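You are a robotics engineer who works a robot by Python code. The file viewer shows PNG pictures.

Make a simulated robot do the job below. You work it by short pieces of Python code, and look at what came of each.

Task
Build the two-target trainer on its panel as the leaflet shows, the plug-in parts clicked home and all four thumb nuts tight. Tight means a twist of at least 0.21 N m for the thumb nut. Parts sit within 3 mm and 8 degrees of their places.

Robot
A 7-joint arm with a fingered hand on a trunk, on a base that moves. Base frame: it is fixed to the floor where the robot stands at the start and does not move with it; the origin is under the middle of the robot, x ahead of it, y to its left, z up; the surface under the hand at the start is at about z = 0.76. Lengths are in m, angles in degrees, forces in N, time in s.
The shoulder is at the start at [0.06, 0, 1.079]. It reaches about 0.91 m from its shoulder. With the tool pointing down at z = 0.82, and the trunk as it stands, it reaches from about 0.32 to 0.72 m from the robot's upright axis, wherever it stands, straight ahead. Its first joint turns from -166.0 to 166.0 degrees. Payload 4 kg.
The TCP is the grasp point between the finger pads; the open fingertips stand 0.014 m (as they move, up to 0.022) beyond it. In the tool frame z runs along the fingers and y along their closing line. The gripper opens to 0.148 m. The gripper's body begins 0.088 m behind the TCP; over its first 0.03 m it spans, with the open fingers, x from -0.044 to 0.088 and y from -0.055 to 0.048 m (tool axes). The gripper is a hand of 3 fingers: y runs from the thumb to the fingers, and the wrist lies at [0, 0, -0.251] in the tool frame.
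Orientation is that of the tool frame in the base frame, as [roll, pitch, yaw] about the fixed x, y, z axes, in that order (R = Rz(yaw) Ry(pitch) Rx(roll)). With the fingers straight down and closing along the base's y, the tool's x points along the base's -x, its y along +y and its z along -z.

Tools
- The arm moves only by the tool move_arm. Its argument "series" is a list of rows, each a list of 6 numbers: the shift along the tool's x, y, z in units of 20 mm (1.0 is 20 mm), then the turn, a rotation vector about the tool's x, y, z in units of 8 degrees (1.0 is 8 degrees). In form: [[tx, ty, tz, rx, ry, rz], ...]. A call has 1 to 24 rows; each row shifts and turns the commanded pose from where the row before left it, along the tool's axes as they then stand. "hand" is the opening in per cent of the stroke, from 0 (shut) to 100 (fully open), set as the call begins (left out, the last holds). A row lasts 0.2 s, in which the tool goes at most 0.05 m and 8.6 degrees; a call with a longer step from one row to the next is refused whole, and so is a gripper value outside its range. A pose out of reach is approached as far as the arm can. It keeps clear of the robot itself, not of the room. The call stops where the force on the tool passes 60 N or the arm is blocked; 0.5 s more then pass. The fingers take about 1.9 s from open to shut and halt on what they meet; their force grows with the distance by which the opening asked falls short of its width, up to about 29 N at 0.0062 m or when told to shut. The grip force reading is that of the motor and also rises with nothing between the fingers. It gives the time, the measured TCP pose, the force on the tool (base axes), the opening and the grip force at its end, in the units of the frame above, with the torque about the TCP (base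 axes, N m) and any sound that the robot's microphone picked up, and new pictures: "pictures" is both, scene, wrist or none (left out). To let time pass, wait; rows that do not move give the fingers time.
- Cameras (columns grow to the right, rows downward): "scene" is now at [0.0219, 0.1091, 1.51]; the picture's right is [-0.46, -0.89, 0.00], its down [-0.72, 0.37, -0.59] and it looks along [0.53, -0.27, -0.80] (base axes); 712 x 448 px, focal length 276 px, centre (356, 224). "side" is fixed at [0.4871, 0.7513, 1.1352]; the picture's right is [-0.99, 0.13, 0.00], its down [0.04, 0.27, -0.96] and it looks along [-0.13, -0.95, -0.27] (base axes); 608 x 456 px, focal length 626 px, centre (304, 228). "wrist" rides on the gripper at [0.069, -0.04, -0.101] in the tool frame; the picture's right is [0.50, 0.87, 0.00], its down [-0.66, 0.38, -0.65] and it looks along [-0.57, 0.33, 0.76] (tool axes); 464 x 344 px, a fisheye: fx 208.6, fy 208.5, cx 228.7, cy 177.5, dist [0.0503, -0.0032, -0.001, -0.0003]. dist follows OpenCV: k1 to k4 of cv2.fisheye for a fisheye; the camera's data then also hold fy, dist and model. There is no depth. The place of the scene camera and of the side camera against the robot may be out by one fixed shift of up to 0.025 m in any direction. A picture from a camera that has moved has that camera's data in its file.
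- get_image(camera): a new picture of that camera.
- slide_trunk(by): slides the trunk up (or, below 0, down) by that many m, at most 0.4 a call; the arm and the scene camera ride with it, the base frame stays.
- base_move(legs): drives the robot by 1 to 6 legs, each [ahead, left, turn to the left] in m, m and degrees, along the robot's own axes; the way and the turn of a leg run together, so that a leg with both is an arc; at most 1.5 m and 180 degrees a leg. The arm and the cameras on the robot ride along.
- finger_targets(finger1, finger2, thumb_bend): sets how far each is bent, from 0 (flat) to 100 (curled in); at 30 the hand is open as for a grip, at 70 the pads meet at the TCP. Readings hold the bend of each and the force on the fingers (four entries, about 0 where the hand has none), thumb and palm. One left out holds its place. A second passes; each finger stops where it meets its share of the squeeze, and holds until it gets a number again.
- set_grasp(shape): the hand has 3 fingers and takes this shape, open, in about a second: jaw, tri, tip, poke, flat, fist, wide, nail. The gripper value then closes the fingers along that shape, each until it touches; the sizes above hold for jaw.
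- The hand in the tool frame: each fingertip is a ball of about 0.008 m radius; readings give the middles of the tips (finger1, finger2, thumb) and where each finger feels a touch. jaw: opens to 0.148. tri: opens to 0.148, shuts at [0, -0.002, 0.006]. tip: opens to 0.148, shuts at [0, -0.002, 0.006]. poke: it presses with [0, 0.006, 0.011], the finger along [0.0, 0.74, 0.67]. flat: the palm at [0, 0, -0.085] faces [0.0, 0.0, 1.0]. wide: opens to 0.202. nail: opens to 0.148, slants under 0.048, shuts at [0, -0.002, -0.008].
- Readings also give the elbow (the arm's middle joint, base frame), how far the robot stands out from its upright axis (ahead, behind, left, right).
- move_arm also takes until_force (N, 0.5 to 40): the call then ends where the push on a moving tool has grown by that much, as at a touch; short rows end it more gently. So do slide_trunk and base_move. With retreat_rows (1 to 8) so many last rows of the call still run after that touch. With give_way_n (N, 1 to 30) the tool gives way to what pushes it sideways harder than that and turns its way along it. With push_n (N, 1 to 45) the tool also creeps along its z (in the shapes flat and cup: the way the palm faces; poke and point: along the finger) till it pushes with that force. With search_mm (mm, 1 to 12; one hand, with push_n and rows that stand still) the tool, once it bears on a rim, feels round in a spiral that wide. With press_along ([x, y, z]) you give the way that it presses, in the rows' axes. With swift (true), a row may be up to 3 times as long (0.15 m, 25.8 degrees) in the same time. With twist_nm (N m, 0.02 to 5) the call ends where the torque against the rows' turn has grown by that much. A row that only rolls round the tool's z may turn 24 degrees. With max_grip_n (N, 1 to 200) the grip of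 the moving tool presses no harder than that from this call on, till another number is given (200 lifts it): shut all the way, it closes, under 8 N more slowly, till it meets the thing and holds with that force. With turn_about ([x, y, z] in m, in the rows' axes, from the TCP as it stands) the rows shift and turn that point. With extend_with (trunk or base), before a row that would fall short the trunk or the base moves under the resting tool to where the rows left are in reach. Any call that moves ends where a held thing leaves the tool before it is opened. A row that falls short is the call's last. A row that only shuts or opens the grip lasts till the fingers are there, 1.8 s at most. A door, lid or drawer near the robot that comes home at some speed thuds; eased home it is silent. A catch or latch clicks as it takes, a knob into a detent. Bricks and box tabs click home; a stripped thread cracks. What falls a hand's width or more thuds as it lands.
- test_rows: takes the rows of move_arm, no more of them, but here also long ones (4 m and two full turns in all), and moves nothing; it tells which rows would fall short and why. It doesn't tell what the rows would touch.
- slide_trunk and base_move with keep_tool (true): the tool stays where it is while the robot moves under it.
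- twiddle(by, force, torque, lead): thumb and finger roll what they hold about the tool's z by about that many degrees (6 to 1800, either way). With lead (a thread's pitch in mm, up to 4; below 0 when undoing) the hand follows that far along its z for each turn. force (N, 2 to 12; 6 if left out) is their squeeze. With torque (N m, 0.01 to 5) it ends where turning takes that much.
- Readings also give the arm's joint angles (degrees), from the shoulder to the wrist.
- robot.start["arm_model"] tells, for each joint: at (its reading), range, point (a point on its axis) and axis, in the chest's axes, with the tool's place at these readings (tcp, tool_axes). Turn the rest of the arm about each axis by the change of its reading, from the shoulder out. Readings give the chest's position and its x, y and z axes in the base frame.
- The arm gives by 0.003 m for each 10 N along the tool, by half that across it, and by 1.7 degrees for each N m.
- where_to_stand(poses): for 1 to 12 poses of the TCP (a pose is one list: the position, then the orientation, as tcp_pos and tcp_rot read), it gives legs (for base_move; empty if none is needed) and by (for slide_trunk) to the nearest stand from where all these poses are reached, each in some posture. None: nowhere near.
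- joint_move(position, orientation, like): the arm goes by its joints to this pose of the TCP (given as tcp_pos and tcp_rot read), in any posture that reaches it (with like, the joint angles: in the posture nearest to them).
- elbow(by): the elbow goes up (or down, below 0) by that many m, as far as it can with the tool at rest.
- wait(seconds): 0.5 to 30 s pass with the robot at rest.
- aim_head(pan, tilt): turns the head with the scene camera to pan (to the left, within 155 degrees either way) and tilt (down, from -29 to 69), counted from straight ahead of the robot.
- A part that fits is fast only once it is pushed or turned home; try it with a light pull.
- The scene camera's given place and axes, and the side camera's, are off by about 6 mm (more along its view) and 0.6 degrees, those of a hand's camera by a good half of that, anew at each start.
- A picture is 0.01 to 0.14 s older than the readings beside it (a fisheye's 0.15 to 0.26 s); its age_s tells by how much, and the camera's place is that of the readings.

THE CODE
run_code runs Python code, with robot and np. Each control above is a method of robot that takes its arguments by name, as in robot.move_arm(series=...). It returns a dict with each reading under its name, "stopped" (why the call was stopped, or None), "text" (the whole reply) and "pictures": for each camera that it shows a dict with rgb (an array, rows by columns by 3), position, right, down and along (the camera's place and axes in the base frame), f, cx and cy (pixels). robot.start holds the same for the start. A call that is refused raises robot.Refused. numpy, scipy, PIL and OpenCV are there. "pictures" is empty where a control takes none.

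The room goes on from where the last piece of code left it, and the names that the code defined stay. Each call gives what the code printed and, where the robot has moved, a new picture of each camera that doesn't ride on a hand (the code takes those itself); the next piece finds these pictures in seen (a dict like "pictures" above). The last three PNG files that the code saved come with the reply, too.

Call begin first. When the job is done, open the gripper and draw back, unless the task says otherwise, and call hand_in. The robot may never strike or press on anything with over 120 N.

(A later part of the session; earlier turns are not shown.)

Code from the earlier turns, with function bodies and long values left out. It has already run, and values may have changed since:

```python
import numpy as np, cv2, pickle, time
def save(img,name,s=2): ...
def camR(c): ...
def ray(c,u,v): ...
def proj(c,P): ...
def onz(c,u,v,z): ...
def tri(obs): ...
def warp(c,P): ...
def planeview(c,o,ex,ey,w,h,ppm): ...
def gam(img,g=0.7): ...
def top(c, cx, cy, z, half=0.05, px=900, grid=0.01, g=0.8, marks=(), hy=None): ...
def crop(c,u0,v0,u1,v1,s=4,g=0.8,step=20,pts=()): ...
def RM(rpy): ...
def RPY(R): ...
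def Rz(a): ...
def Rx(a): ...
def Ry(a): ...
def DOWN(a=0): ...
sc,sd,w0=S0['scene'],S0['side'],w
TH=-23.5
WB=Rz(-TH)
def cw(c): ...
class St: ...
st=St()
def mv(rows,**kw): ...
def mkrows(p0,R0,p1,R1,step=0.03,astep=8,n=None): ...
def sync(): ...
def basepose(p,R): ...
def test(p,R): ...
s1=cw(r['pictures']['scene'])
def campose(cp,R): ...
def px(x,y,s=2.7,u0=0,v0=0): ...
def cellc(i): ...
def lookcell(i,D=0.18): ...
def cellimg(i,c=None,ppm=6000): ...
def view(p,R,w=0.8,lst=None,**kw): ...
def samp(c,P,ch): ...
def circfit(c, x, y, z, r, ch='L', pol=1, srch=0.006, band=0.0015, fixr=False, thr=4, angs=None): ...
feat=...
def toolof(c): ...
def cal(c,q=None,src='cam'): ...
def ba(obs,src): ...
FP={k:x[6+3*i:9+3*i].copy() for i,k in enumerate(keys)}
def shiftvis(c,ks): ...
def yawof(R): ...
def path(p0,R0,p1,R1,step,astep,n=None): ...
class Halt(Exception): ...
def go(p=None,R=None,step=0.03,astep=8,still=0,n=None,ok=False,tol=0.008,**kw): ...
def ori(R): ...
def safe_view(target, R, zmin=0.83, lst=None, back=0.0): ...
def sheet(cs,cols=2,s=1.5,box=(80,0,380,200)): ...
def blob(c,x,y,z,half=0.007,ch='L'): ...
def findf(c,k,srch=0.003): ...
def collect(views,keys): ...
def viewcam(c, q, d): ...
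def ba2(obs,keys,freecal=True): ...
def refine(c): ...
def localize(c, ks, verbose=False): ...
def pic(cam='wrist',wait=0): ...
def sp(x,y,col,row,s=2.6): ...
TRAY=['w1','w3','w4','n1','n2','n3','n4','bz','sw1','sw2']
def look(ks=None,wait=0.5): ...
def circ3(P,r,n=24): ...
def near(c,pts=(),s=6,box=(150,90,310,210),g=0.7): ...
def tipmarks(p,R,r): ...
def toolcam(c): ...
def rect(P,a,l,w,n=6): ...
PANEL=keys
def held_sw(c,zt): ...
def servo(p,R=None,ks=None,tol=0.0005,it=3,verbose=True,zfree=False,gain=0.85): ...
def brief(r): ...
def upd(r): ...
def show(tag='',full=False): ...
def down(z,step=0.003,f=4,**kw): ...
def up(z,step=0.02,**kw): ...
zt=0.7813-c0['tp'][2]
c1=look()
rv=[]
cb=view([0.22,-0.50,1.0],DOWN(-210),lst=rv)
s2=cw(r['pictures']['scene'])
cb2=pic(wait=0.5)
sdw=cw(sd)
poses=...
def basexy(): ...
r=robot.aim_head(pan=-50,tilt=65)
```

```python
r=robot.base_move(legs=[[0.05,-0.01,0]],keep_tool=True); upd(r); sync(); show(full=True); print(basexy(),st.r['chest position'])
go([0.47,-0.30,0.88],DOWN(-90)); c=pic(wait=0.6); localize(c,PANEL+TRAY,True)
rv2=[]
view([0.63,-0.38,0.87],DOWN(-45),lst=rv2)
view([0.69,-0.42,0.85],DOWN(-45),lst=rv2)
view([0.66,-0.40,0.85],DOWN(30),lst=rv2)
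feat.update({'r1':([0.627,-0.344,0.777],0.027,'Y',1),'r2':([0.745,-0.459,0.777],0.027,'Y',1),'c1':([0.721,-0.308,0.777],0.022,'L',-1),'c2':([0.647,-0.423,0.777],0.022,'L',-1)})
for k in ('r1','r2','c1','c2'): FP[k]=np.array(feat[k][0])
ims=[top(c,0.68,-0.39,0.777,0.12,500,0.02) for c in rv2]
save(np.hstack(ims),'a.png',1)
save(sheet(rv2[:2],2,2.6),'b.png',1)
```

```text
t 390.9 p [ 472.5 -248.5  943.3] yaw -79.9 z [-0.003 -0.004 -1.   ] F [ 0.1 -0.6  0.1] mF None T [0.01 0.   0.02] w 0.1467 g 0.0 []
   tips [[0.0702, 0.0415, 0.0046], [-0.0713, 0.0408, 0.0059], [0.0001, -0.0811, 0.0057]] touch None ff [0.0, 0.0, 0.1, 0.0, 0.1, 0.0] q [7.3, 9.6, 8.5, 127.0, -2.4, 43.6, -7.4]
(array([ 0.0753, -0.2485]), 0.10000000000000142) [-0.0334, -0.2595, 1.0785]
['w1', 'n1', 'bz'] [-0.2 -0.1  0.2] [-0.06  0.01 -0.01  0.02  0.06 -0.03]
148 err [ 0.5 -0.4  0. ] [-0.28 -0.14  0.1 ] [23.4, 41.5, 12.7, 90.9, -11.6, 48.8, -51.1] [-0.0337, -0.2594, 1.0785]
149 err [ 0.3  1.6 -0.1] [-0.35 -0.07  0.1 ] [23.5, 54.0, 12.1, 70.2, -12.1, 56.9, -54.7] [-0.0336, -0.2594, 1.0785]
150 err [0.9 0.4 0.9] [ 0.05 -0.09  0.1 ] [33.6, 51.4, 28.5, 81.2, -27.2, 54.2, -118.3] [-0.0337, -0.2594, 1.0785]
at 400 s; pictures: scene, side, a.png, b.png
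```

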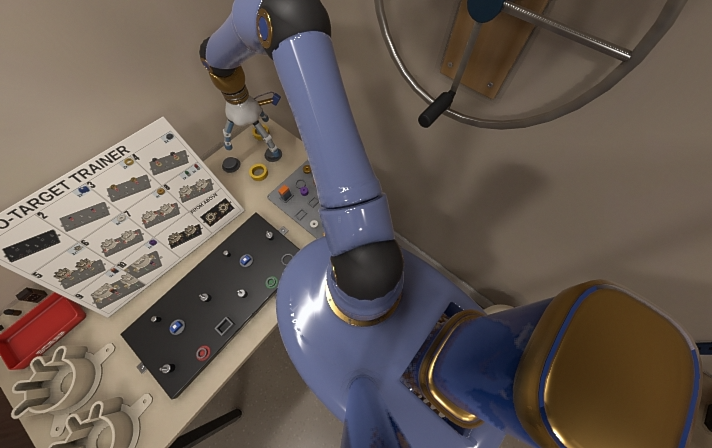

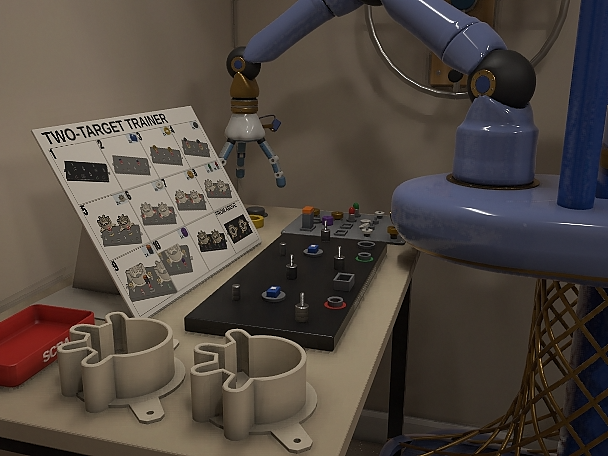

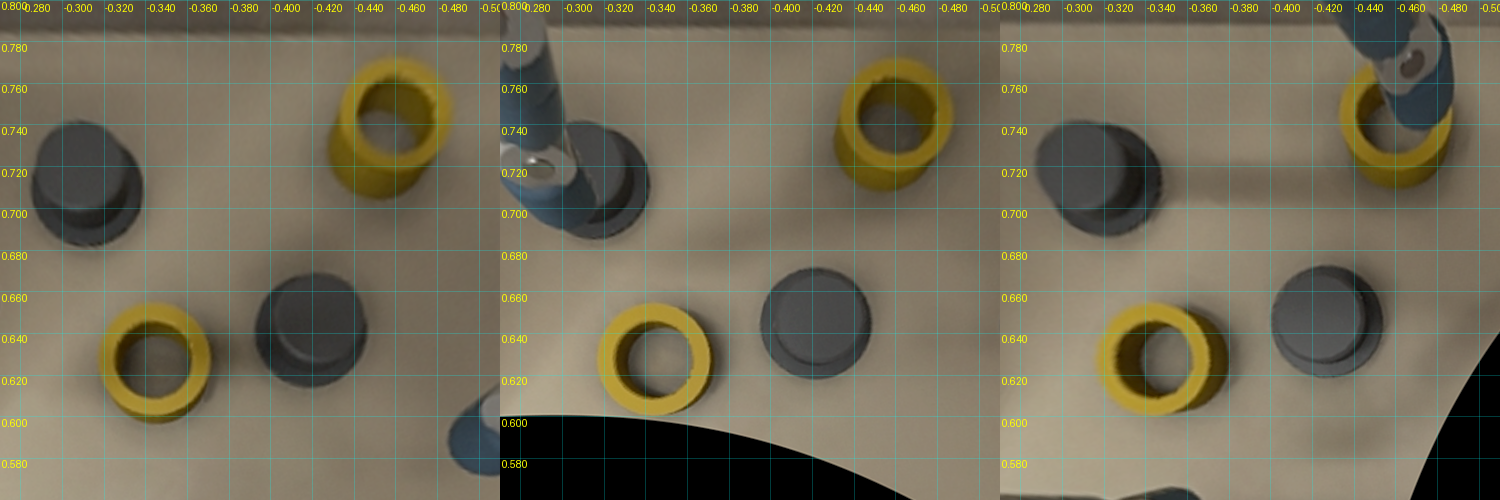

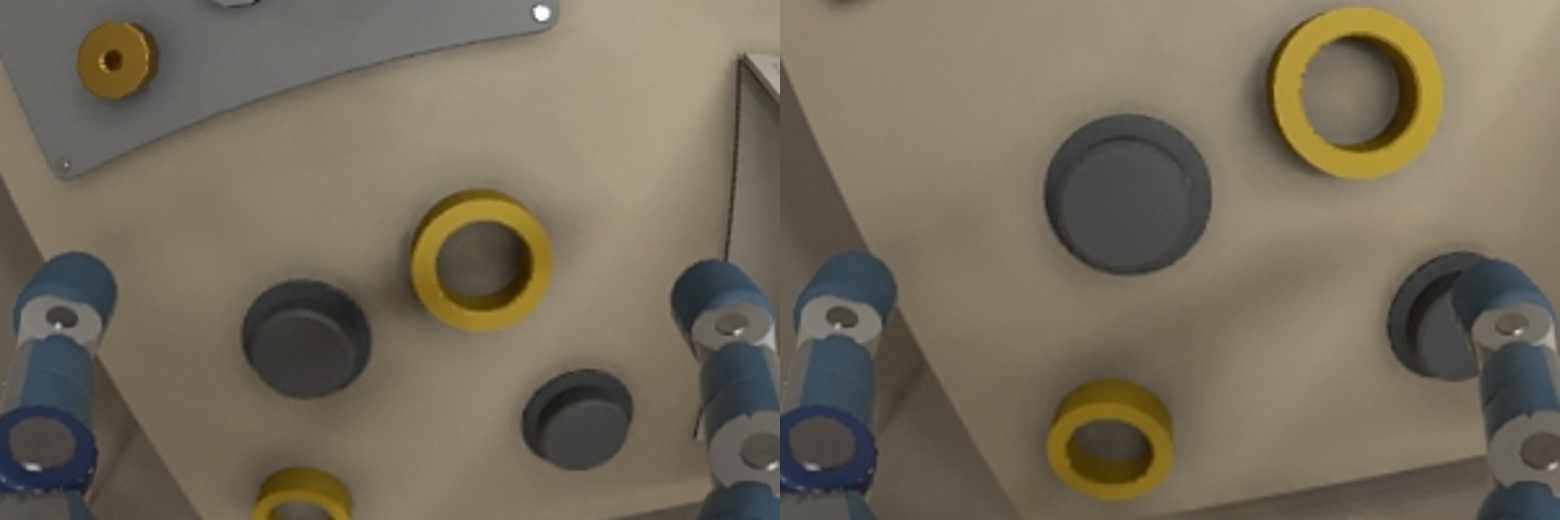

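```python
for c in rv+rv2: refine(c)
for c in rv[:2]+rv2:
    s=''
    for k,r_,ch,pol in [('r1',0.027,'Y',1),('r2',0.027,'Y',1),('c1',0.022,'L',0),('c2',0.022,'L',0)]:
        if pol==0:
            for z,rr in ((0.764,0.028),):
                f=circfit(c,*FP[k][:2],z,rr,'Y',-1,srch=0.004)
                s+=' %s:'%k+('None' if f is None else '%.1f,%.1f r%.1f %.2f'%(*(f['P'][:2]*1e3),f['r']*1e3,f['inl']))
        else:
            f=circfit(c,*FP[k],r_,ch,pol,srch=0.004)
            s+=' %s:'%k+('None' if f is None else '%.1f,%.1f r%.1f %.2f'%(*(f['P'][:2]*1e3),f['r']*1e3,f['inl']))
    print(s)
feat['r1']=(FP['r1'],0.027,'Y',1);feat['r2']=(FP['r2'],0.027,'Y',1)
for k in ('c1','c2'): FP[k][2]=0.764; feat[k]=(FP[k],0.0282,'Y',-1)
keys=['r1','r2','c1','c2']
obs=[]
for c in rv[:2]+rv2:
    for k in keys:
        f=findf(c,k,0.004)
        if f and f['inl']>0.5: obs.append((c,k,f['uv']))
ba2(obs,keys,False)
```

```text
r1:627.5,-343.8 r27.0 0.81 r2:745.4,-460.3 r27.2 0.42 c1:None c2:647.2,-423.1 r28.8 0.33
 r1:627.4,-344.4 r26.9 0.93 r2:745.0,-460.2 r27.3 0.54 c1:719.3,-309.2 r28.8 0.19 c2:646.8,-424.1 r28.8 0.56
 r1:627.6,-344.1 r26.9 0.93 r2:745.1,-460.2 r26.9 0.67 c1:720.0,-308.9 r28.9 0.43 c2:647.4,-423.2 r28.8 0.38
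 r1:627.4,-343.9 r27.0 0.92 r2:744.9,-460.5 r27.0 0.79 c1:720.1,-309.2 r28.7 0.42 c2:647.5,-423.6 r28.8 0.88
 r1:627.5,-343.7 r27.1 0.94 r2:745.3,-460.1 r27.1 0.62 c1:720.3,-309.1 r28.9 0.33 c2:647.7,-423.6 r28.8 0.69
n 12 rms 0.06973983425245663 cal [ 4.5042 -3.9157 -0.9676] [-0.0856 -0.4847 -0.1956] sd [0.001 0.001 0.001] [0.0001 0.0001 0.0001] D [0.0782 0.1921 0.1247] [0.0045 0.0034 0.0123]
r1 [ 627.5 -344.   777.1] 5
r2 [ 745.  -460.2  777.1] 4
c1 [ 721. -308.  764.] 0
c2 [ 647.6 -423.7  763.3] 3
at 400 s; pictures: none, as the robot has not moved
```

```python
FP['c1']=np.array([0.7203,-0.3091,0.7633])
for k in ('c1','c2'): feat[k]=(FP[k],0.0288,'Y',-1)
BACK=['r1','r2','c1','c2','n4','n2','bz']
def rhand(r): return float(2*(r-0.008)/0.148*100)   # opening that puts the tips' middles at radius r
def grab(P,zt,a,ropen,grip,ks,R=None,zh=0.03,hover=None):
    R=DOWN(a) if R is None else R
    g=np.array([P[0],P[1],zt])
    go([P[0],P[1],hover or zt+0.07],R,hand=rhand(ropen)); go([P[0],P[1],zt+zh],step=0.012)
    servo([P[0],P[1],zt+zh],R,ks,it=2,tol=0.0007)
    r=down(zt,0.003); c=look(ks); print('pre',np.round((c['tp']-g)*1e3,1))
    if r['stopped'] and c['tp'][2]>zt+0.002: raise Halt('touched early')
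    st.cpre=c
    mv([[0]*6]*4,hand=0,max_grip_n=grip); show('grip',True)
    c=look(ks); return c
c0=grab(FP['r1'],0.778,-70,0.042,6,BACK[1:])
def heldcirc(c,z,r,ch,pol,srch=0.004,**kw):
    f=circfit(toolcam(c),0,0,z,r,ch,pol,srch=srch,**kw)
    print('held',None if f is None else (np.round(f['P']*1e3,1),round(f['r']*1e3,1),round(f['inl'],2))); return None if f is None else f['P']
zt=FP['r1'][2]-c0['tp'][2]; heldcirc(c0,zt,0.027,'Y',1)
up(0.80,0.006); up(0.86); c1=look(BACK[1:]); show(); heldcirc(c1,zt,0.027,'Y',1)
save(np.hstack([near(c0,box=(130,80,330,260),s=4),near(c1,box=(130,80,330,260),s=4)]),'a.png',1)
```

```text
servo 2 err [-1.   0.1 -0.5] 0.43 ['n4', 'n2', 'bz'] at [ 628.5 -344.2  808.5]
TOUCH t 408.8 p [ 629.2 -345.4  791.9] yaw -69.5 z [ 0.002  0.001 -1.   ] F [ 0.1 -0.5  2.9] mF None T [ 0.1  -0.03  0.  ] w 0.068 g 0.1 ["stopped in row 8: the force on the tool changed by as much as was asked; the commanded pose now lies on the row's line, as far along as the tool got"]
   tips [[0.036, 0.0204, 0.0062], [-0.0358, 0.0211, 0.0062], [-0.0001, -0.0415, 0.0064]] touch [[0.0366, 0.0203, 0.0147], None, None] ff [2.5, 0.1, 0.1, 0.0, 0.0, 0.0] q [14.2, 48.5, 4.7, 93.2, -5.6, 38.4, -27.0]
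pre [ 1.6 -1.3 15. ]
Traceback (most recent call last):
  File "code40", line 16, in <module>
    c0=grab(FP['r1'],0.778,-70,0.042,6,BACK[1:])
  File "code40", line 12, in grab
    if r['stopped'] and c['tp'][2]>zt+0.002: raise Halt('touched early')
                                             ^^^^^^^^^^^^^^^^^^^^^^^^^^^
Halt: touched early
at 409 s; pictures: scene, side
```

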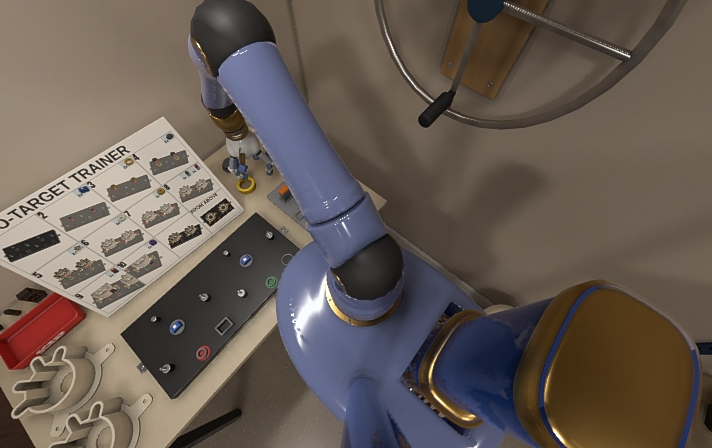

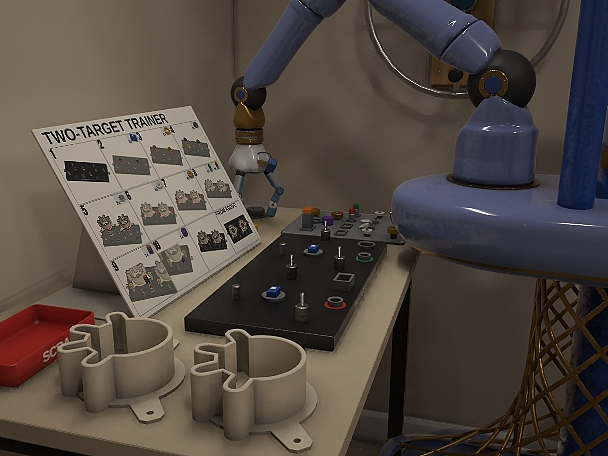

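```python
c=look(BACK[1:]); 
save(crop(c,60,0,400,300,3.5,step=0,pts=circ3(FP['r1'],0.027)),'a.png',1)
save(top(c,0.63,-0.33,0.777,0.09,800,0.02,marks=tipmarks(c['tp'],c['tR'],0.042)),'b.png',1)
```

```text
at 410 s; pictures: scene, side, a.png, b.png
```

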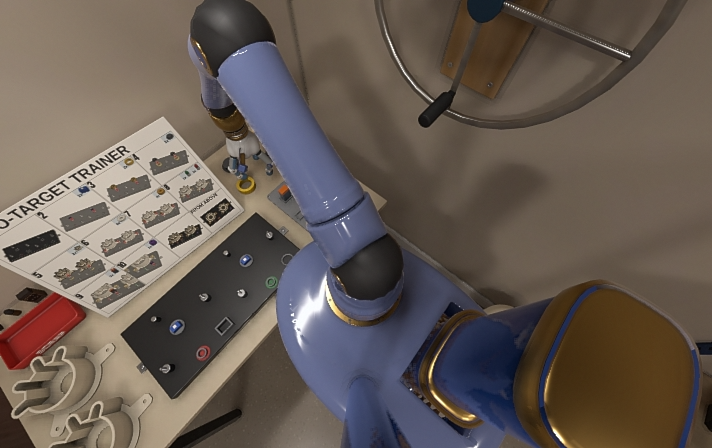

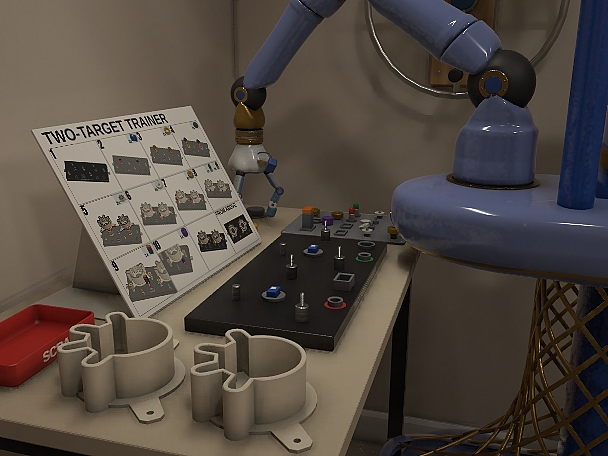

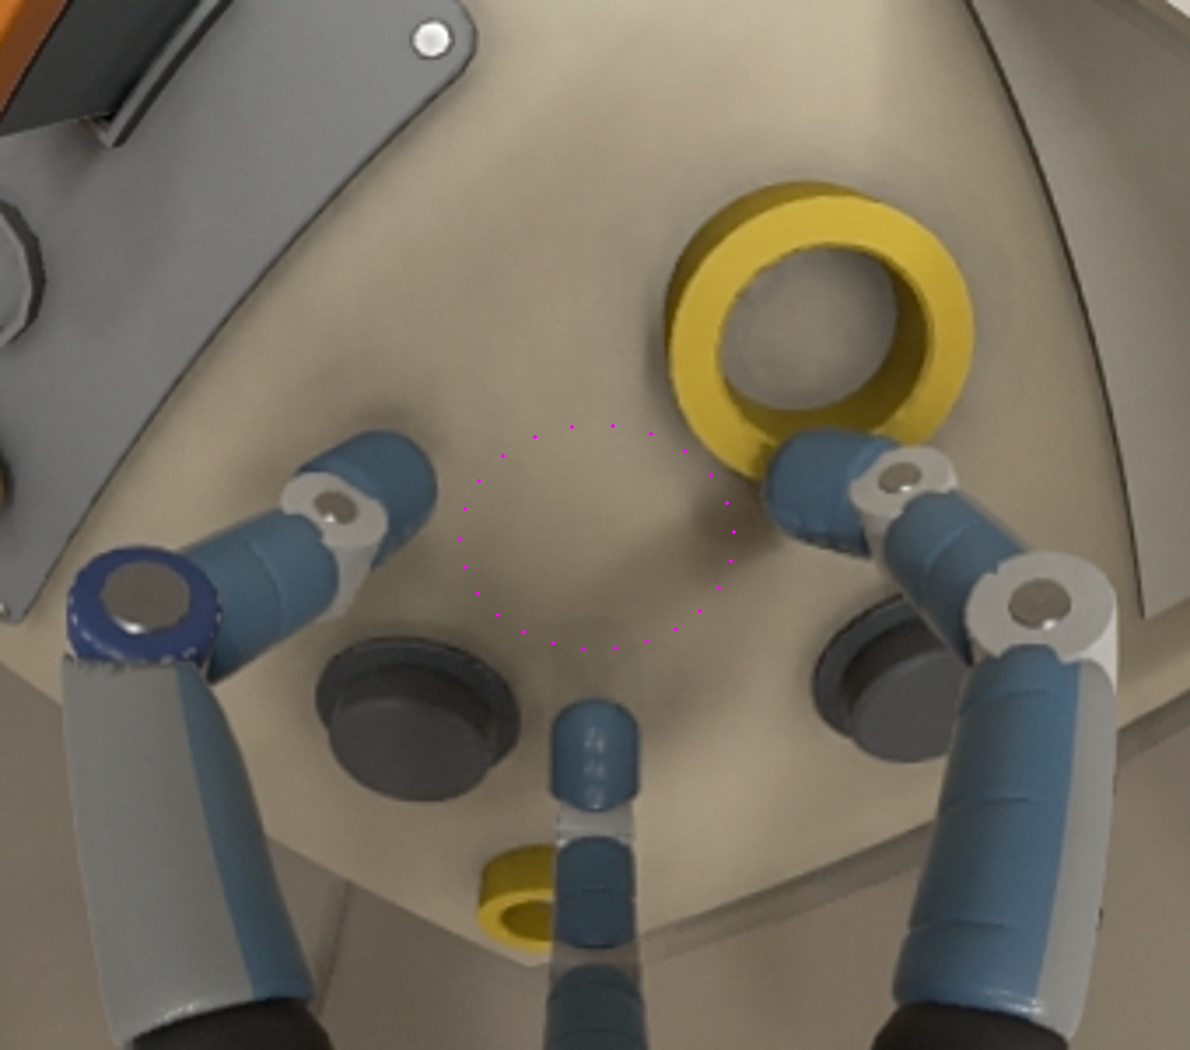

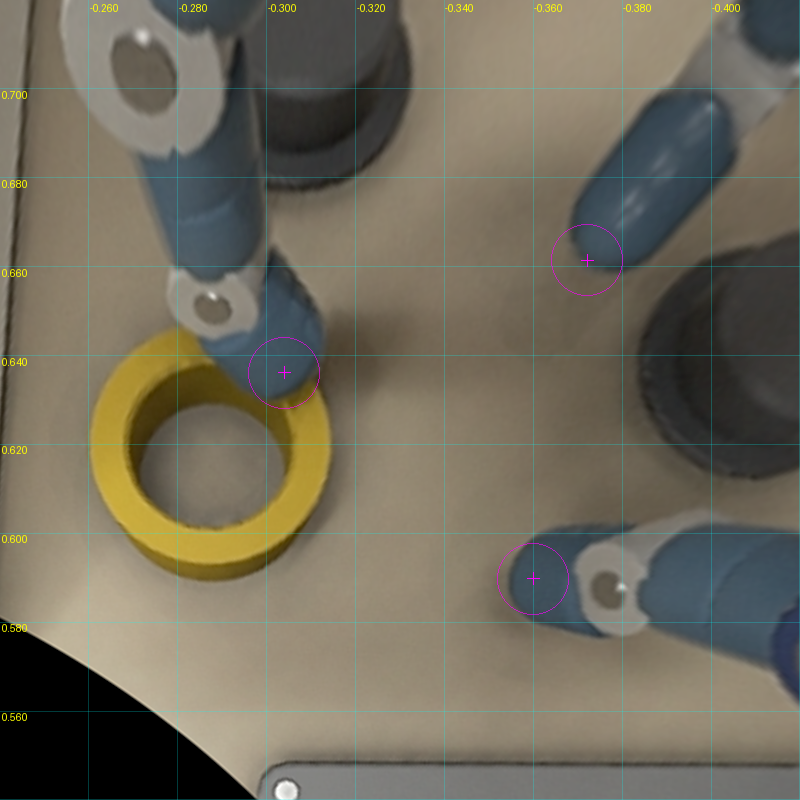

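```python
sync(); up(0.83,0.008)
cs=st.pics[-6:]
for c in cs: print(c['id'],np.round(c['tp']*1e3,1),ori(c['tR']))
ims=[top(c,0.64,-0.34,0.777,0.1,400,0.02) for c in cs]
save(np.vstack([np.hstack(ims[:3]),np.hstack(ims[3:])]),'a.png',1)
print(st.heard)
```

```text
150 [ 661.1 -399.2  850.7] yaw 30.1 z [ 0.002  0.001 -1.   ]
151 [ 627.  -344.6  806.4] yaw -69.6 z [ 0.001 -0.002 -1.   ]
152 [ 626.9 -342.7  807.5] yaw -69.6 z [ 0.    -0.001 -1.   ]
153 [ 628.5 -344.2  808.5] yaw -69.6 z [ 0.001 -0.002 -1.   ]
154 [ 629.  -345.3  793. ] yaw -69.6 z [ 0.001 -0.001 -1.   ]
155 [ 629.1 -345.3  792.8] yaw -69.6 z [ 0.001 -0.002 -1.   ]
[(352.8, 'snap')]
at 411 s; pictures: scene, side, a.png
```

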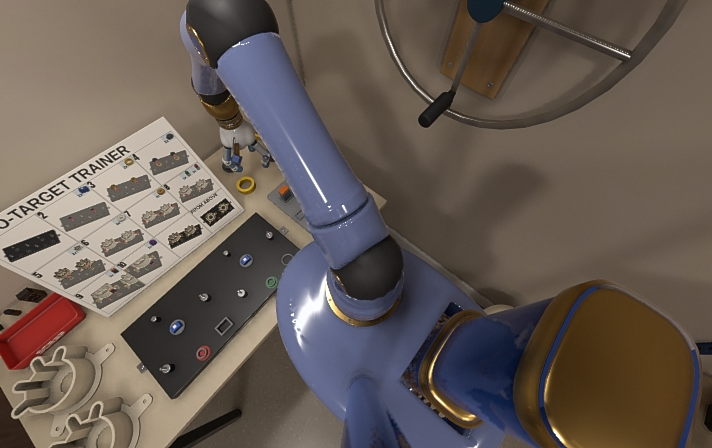

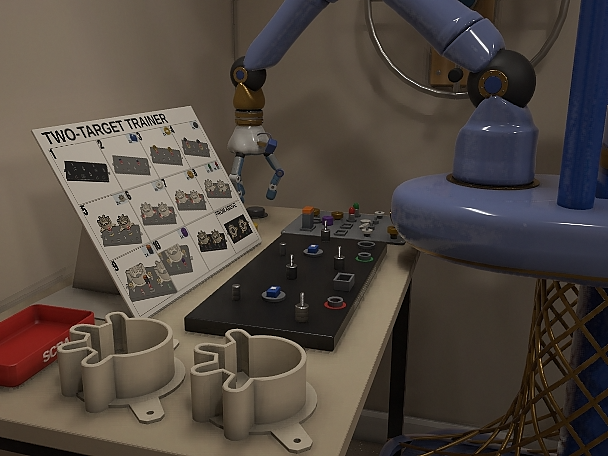

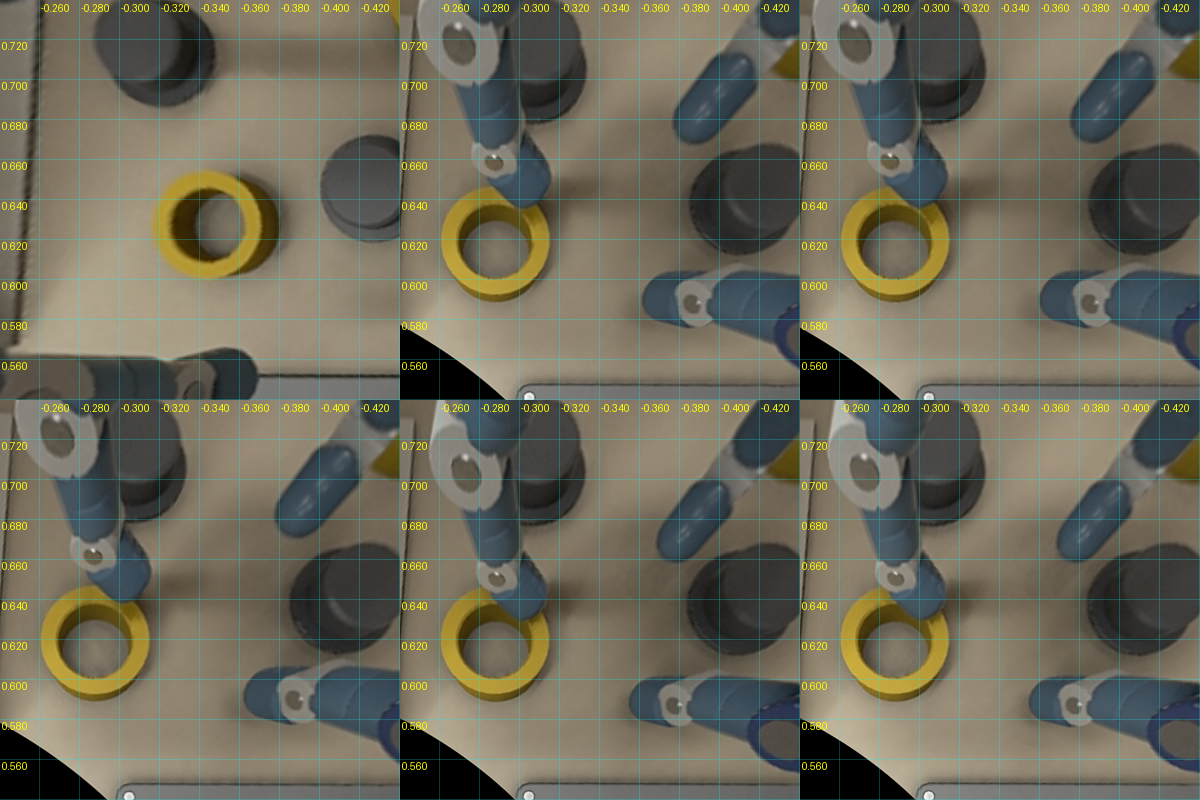

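```python
def refind(k,srch=0.006,c=None,ks=None,inl=0.35):
    c=c or look(ks); _,r,ch,pol=feat[k]
    f=circfit(c,*FP[k],r,ch,pol,srch=srch)
    if f is None or f['inl']<inl or abs(f['r']-r)>0.0012: print('NOT FOUND',k,f); raise Halt('part not where expected')
    print(k,'moved by',np.round((f['P']-FP[k])*1e3,1),'inl',round(f['inl'],2),'r',round(f['r']*1e3,1)); FP[k]=f['P']; return f['P']
FP['r1']=np.array([0.620,-0.2877,0.7771]); P=refind('r1',ks=BACK[1:])
t=np.array([P[0],P[1]-0.006-0.028,0.81])
go(t,DOWN(-60),hand=rhand(0.028),step=0.01); c=servo(t,DOWN(-60),BACK[1:],it=1,tol=0.001); refind('r1',c=c)
r=down(0.7805,0.003,f=3); assert not r['stopped']
a=near(look(BACK[1:]),box=(130,60,330,240),s=4)
r=go(st.cp+[0,-0.042,0],step=0.003,until_force=4,ok=True); show()
go(st.cp+[0,0.003,0]); up(0.83,0.008)
FP['r1'][1]-=0.038; c=look(BACK[1:]); refind('r1',c=c)
save(np.hstack([a,near(c,box=(130,60,330,240),s=4)]),'a.png',1)
```

```text
r1 moved by [0.3 0.6 0. ] inl 0.97 r 27.1
servo 0 err [ 0.7 -0.7 -0.1] 0.55 ['n4', 'n2', 'bz'] at [ 619.5 -320.5  810.1]
r1 moved by [ 0.1 -0.5  0. ] inl 0.69 r 27.1
 t 419.8 p [ 621.1 -362.8  781.6] yaw -60.5 z [ 0.001 -0.002 -1.   ] F [ 0.4 -0.5  0.1] mF None T [ 0.03 -0.04 -0.02] w 0.0399 g 0.1 []
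r1 moved by [-1.5  1.2  0. ] inl 0.78 r 27.0
at 423 s; pictures: scene, side, a.png
```

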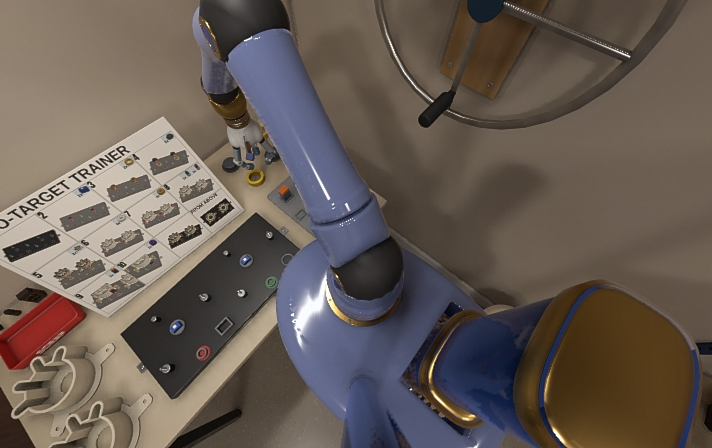

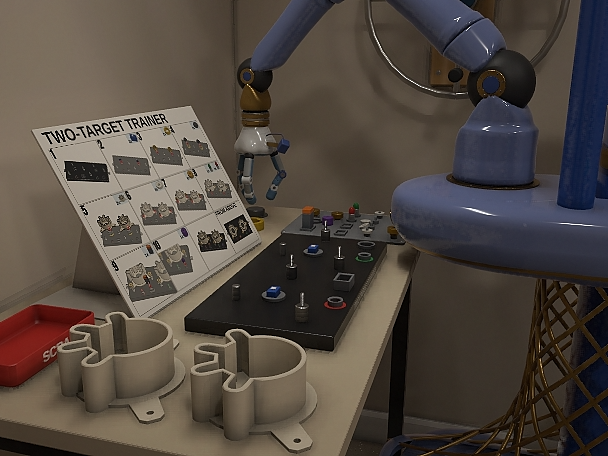

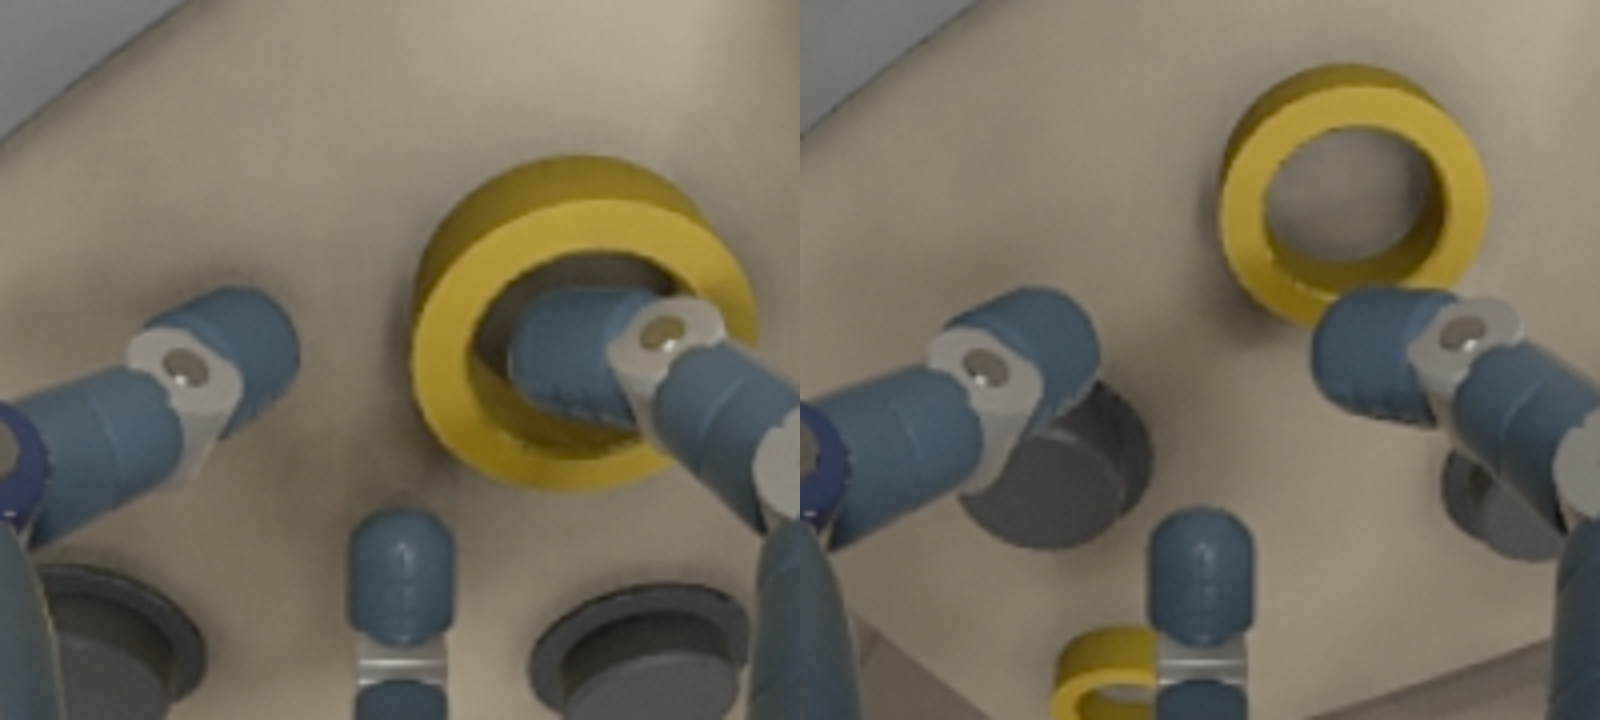

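```python
def grab(k,zt,a,ropen,grip,ks,R=None,zh=0.03,hover=None,check=True,srch=0.004,off=(0,0)):
    R=DOWN(a) if R is None else R; off=np.array(off)
    P=FP[k][:2]+off
    go([P[0],P[1],hover or zt+0.07],R,hand=rhand(ropen)); go([P[0],P[1],zt+zh],step=0.012)
    c=look(ks)
    if check: refind(k,srch,c=c)
    P=FP[k][:2]+off; g=np.array([P[0],P[1],zt])
    servo([P[0],P[1],zt+zh],R,ks,it=1,tol=0.0007)
    r=down(zt,0.003); c=look(ks); print('pre',np.round((c['tp']-g)*1e3,1))
    if r['stopped'] and c['tp'][2]>zt+0.002: raise Halt('touched early')
    if not r['stopped'] and np.abs(c['tp']-g).max()>0.001: c=servo(g,R,ks,it=1)
    st.cpre=c
    mv([[0]*6]*4,hand=0,max_grip_n=grip); show('grip',True)
    c=look(ks); return c
def heldcirc(c,z,r,ch,pol,srch=0.004,**kw):
    f=circfit(toolcam(c),0,0,z,r,ch,pol,srch=srch,**kw)
    print('held',None if f is None else (np.round(f['P']*1e3,1),round(f['r']*1e3,1),round(f['inl'],2))); return None if f is None else f['P']
c0=grab('r1',0.778,-30,0.041,6,BACK[1:],hover=0.83)
zt=FP['r1'][2]-c0['tp'][2]; heldcirc(c0,zt,0.027,'Y',1)
up(0.80,0.006); go([0.58,-0.34,0.87]); c1=look(BACK[1:]); show(); heldcirc(c1,zt,0.027,'Y',1)
save(np.hstack([near(c0,box=(130,80,330,260),s=4),near(c1,box=(130,80,330,260),s=4)]),'a.png',1)
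```

```text
r1 moved by [-0.1 -0.3  0. ] inl 0.94 r 27.0
servo 0 err [-0.1  0.2 -0.9] 0.53 ['n4'] at [ 618.8 -324.9  808.9]
pre [-0.2 -0.2  0.5]
grip t 430.7 p [ 619.2 -324.5  779.3] yaw -30.5 z [-0.005 -0.001 -1.   ] F [ 0.6 -0.4  0.7] mF [0.03, -0.05, 0.29] T [0.03 0.01 0.  ] w 0.05 g 6.2 []
   tips [[0.028, 0.0171, 0.0053], [-0.0286, 0.0174, 0.0053], [0.0001, -0.0324, 0.0057]] touch [[0.0237, 0.0131, 0.0053], [-0.0229, 0.0135, 0.0064], [0.0003, -0.0261, 0.0061]] ff [5.2, 5.8, 0.0, 0.0, 5.7, 0.1] q [18.0, 49.5, 12.8, 96.4, -16.9, 36.1, -55.2]
held (array([ 0.3,  1.7, -1.4]), np.float64(27.4), np.float64(0.94))
 t 434.0 p [ 579.  -338.   867.3] yaw -30.5 z [-0.005 -0.001 -1.   ] F [ 0.7 -0.4 -0.7] mF [0.02, 0.07, -0.05] T [-0.    0.01  0.02] w 0.0503 g 6.1 []
held (array([ 0.6,  1.9, -1.4]), np.float64(27.4), np.float64(0.75))
at 434 s; pictures: scene, side, a.png
```

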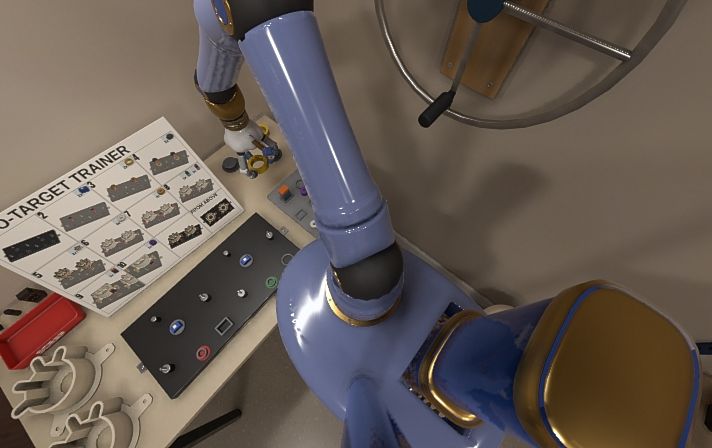

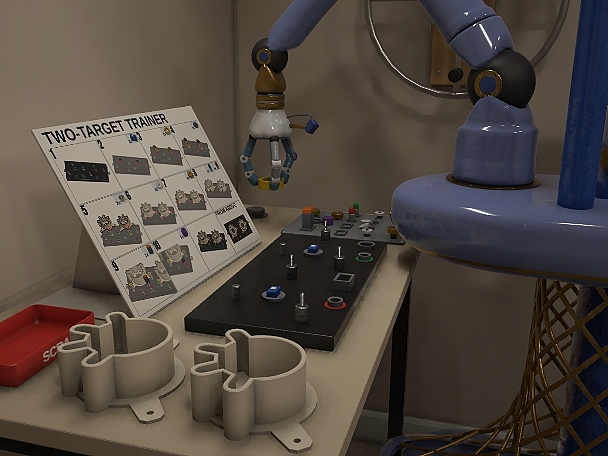

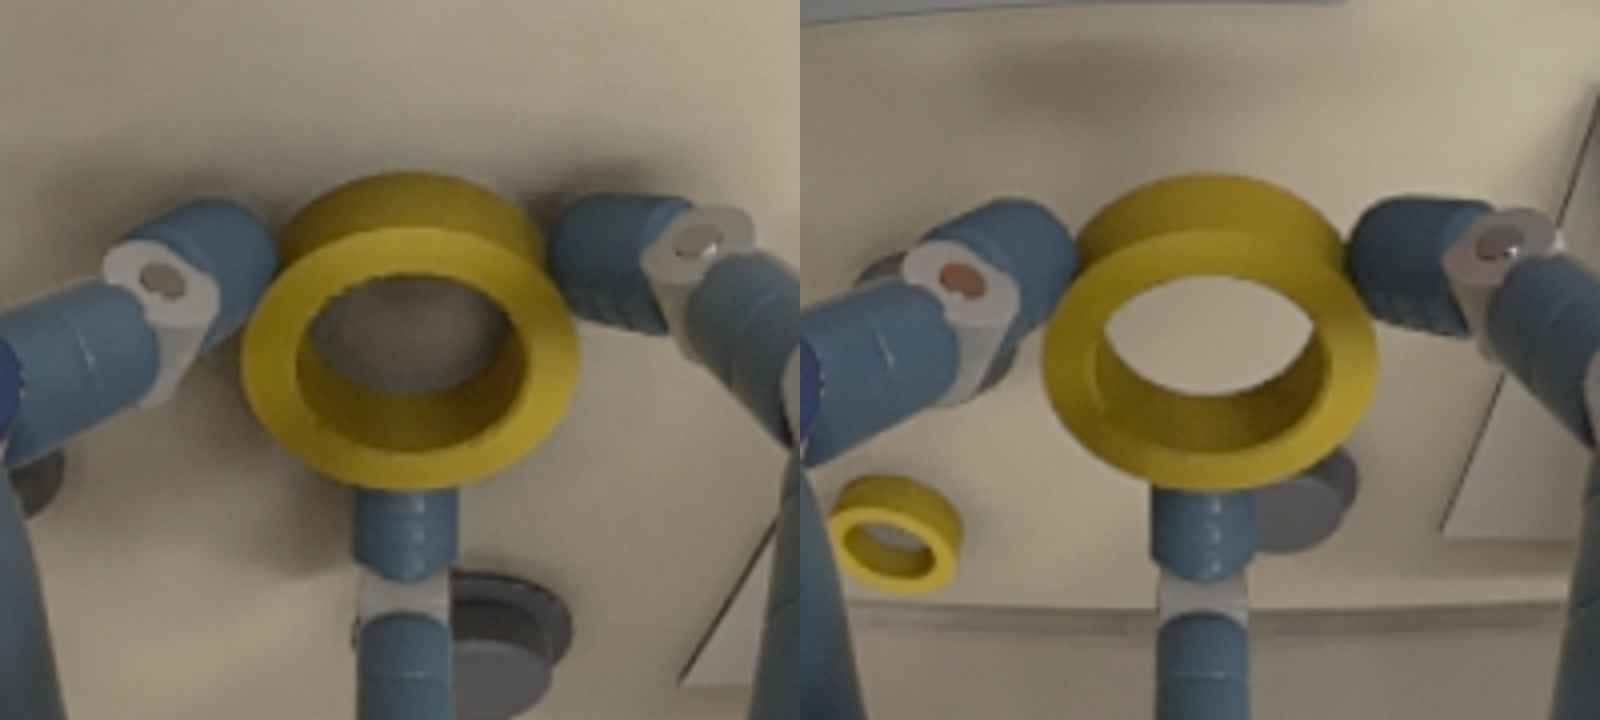

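```python
def lev(R): return R@DOWN(0).T
def place_hover(T,z,a,heldfn,ks,zs=(0.03,0.012),it=2):
    R=DOWN(a); off=heldfn(st.c)
    for dz in zs:
        t=np.array(T)-Rz(a)@off; t[2]=z+dz
        go(t,R,step=0.012); c=look(ks); o=heldfn(c); off=off if o is None else o
    t=np.array(T)-Rz(a)@off; t[2]=z+zs[-1]
    c=servo(t,R,ks,it=it,tol=0.0004); return c,off
go([0.47,-0.30,0.87]); go([FP['dL'][0],FP['dL'][1],0.87],DOWN(-70)); look(PANEL)
hf=lambda c:heldcirc(c,zt,0.027,'Y',1)
zr=0.782+0.0166-zt
c,off=place_hover(FP['dL'],zr,-70,hf,PANEL,zs=(0.03,0.008))
a=near(c,box=(130,80,330,260),s=4,pts=circ3(FP['dL'],0.0173))
r=down(zr-0.004,0.001,f=2.5); c=look(PANEL); o=hf(c); print(zr,c['tp'],(c['tp']+lev(c['tR'])@o-FP['dL'])*1e3)
save(np.hstack([a,near(c,box=(130,80,330,260),s=4,pts=circ3(FP['dL'],0.0173))]),'a.png',1)
```

```text
held (array([ 0.8,  1.8, -1.4]), np.float64(27.4), np.float64(0.83))
held (array([ 0.6,  1.6, -1.4]), np.float64(27.5), np.float64(0.92))
held (array([ 0.6,  1.6, -1.4]), np.float64(27.6), np.float64(0.97))
servo 2 err [ 0.6 -0.6  0.2] 0.31 ['red', 'sB', 'sC'] at [426.1  87.7 807.9]
TOUCH t 447.2 p [427.3  86.8 800.4] yaw -70.3 z [ 0.003  0.003 -1.   ] F [-0.5 -1.4  0.8] mF None T [-0.04  0.02 -0.03] w 0.0494 g 5.7 ["stopped in row 12: the force on the tool changed by as much as was asked; the commanded pose now lies on the row's line, as far along as the tool got"]
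   tips [[0.0283, 0.0167, 0.0055], [-0.0285, 0.0168, 0.0065], [0.0005, -0.0308, 0.0064]] touch [[0.0233, 0.0137, 0.0057], [-0.0224, 0.0145, 0.0065], [0.0001, -0.0256, 0.0055]] ff [5.4, 5.8, 0.1, 0.0, 6.0, 0.0] q [-41.8, 41.5, 8.7, 107.7, -11.0, 31.4, 38.1]
held (array([ 0.7,  2.1, -1.4]), np.float64(27.6), np.float64(0.96))
0.8000302005911174 [0.4269 0.0867 0.799 ] [ 0.7251 -0.3528 10.4797]
at 448 s; pictures: scene, side, a.png
```

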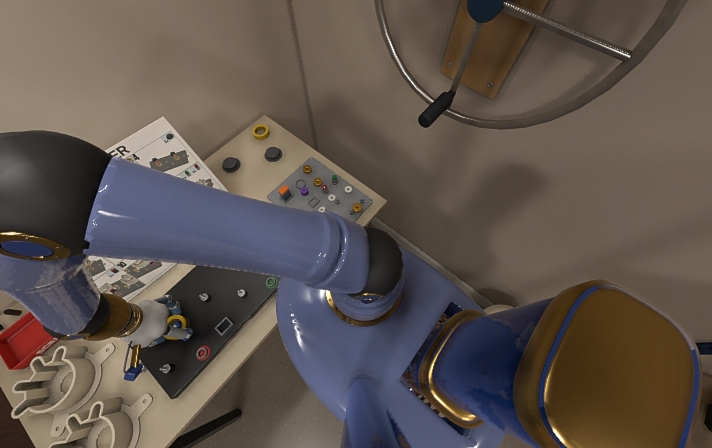

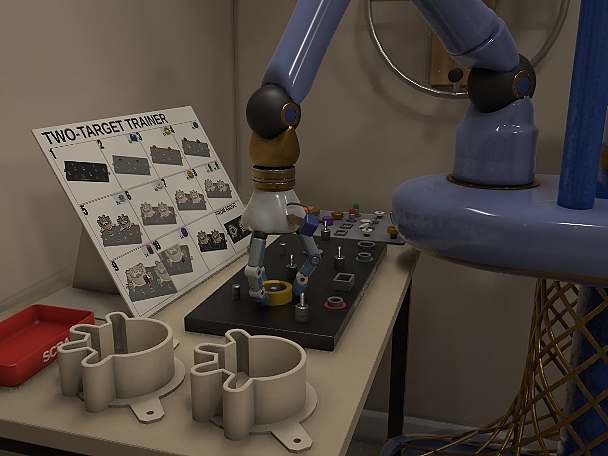

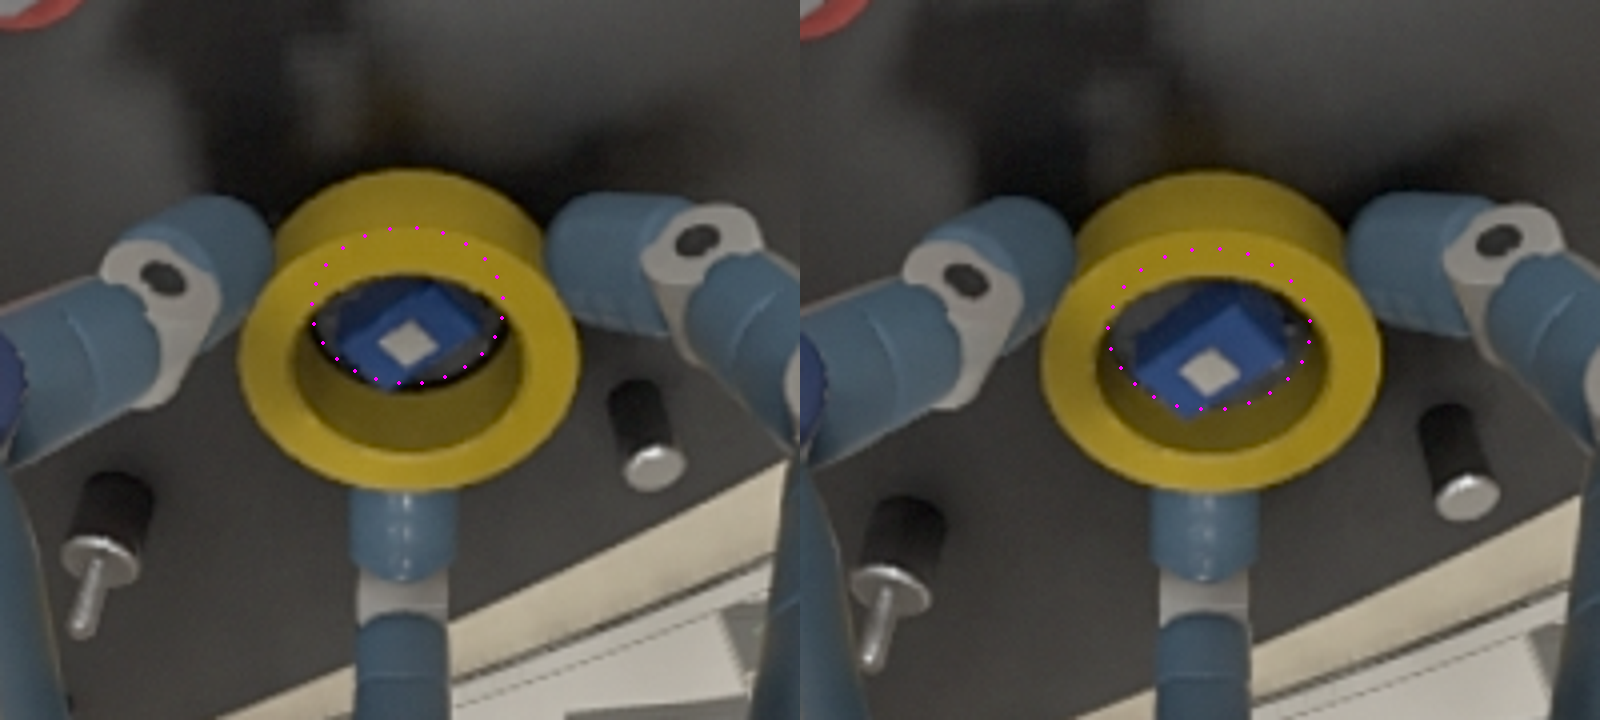

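```python
mv([[0]*6]*2,hand=rhand(0.041)); up(0.86,0.01); c=look(PANEL)
f=circfit(c,*FP['dL'][:2],0.7985,0.027,'Y',1); print(f,FP['dL'])
BACK=['c1','c2','n4','n2','bz']
go([0.47,-0.30,0.87],DOWN(-45)); go([0.66,-0.41,0.87])
print(test([0.745,-0.46,0.84],DOWN(-45))); print(test([0.745,-0.46,0.778],DOWN(-45)))
c=look(BACK); refind('r2',c=c); refind('c2',c=c,inl=0.2)
save(crop(c,0,0,464,344,2,step=0),'a.png',1)
```

```text
{'P': array([0.4283, 0.0876, 0.7985]), 'r': np.float64(0.02731350973595085), 'inl': np.float64(0.9305555555555556), 'uv': array([231.3545, 129.9918])} [0.4284 0.0871 0.7871]
every row is in reach
fingertips at the last pose, as now bent (base frame): [[0.505, -0.679, 0.833], [0.53, -0.744, 0.832], [0.461, -0.734, 0.833]]
every row is in reach
fingertips at the last pose, as now bent (base frame): [[0.504, -0.679, 0.771], [0.53, -0.744, 0.77], [0.46, -0.734, 0.771]]
r2 moved by [0.8 0.6 0. ] inl 0.57 r 26.9
c2 moved by [0.7 0.7 0. ] inl 0.6 r 28.8
at 457 s; pictures: scene, side, a.png
```

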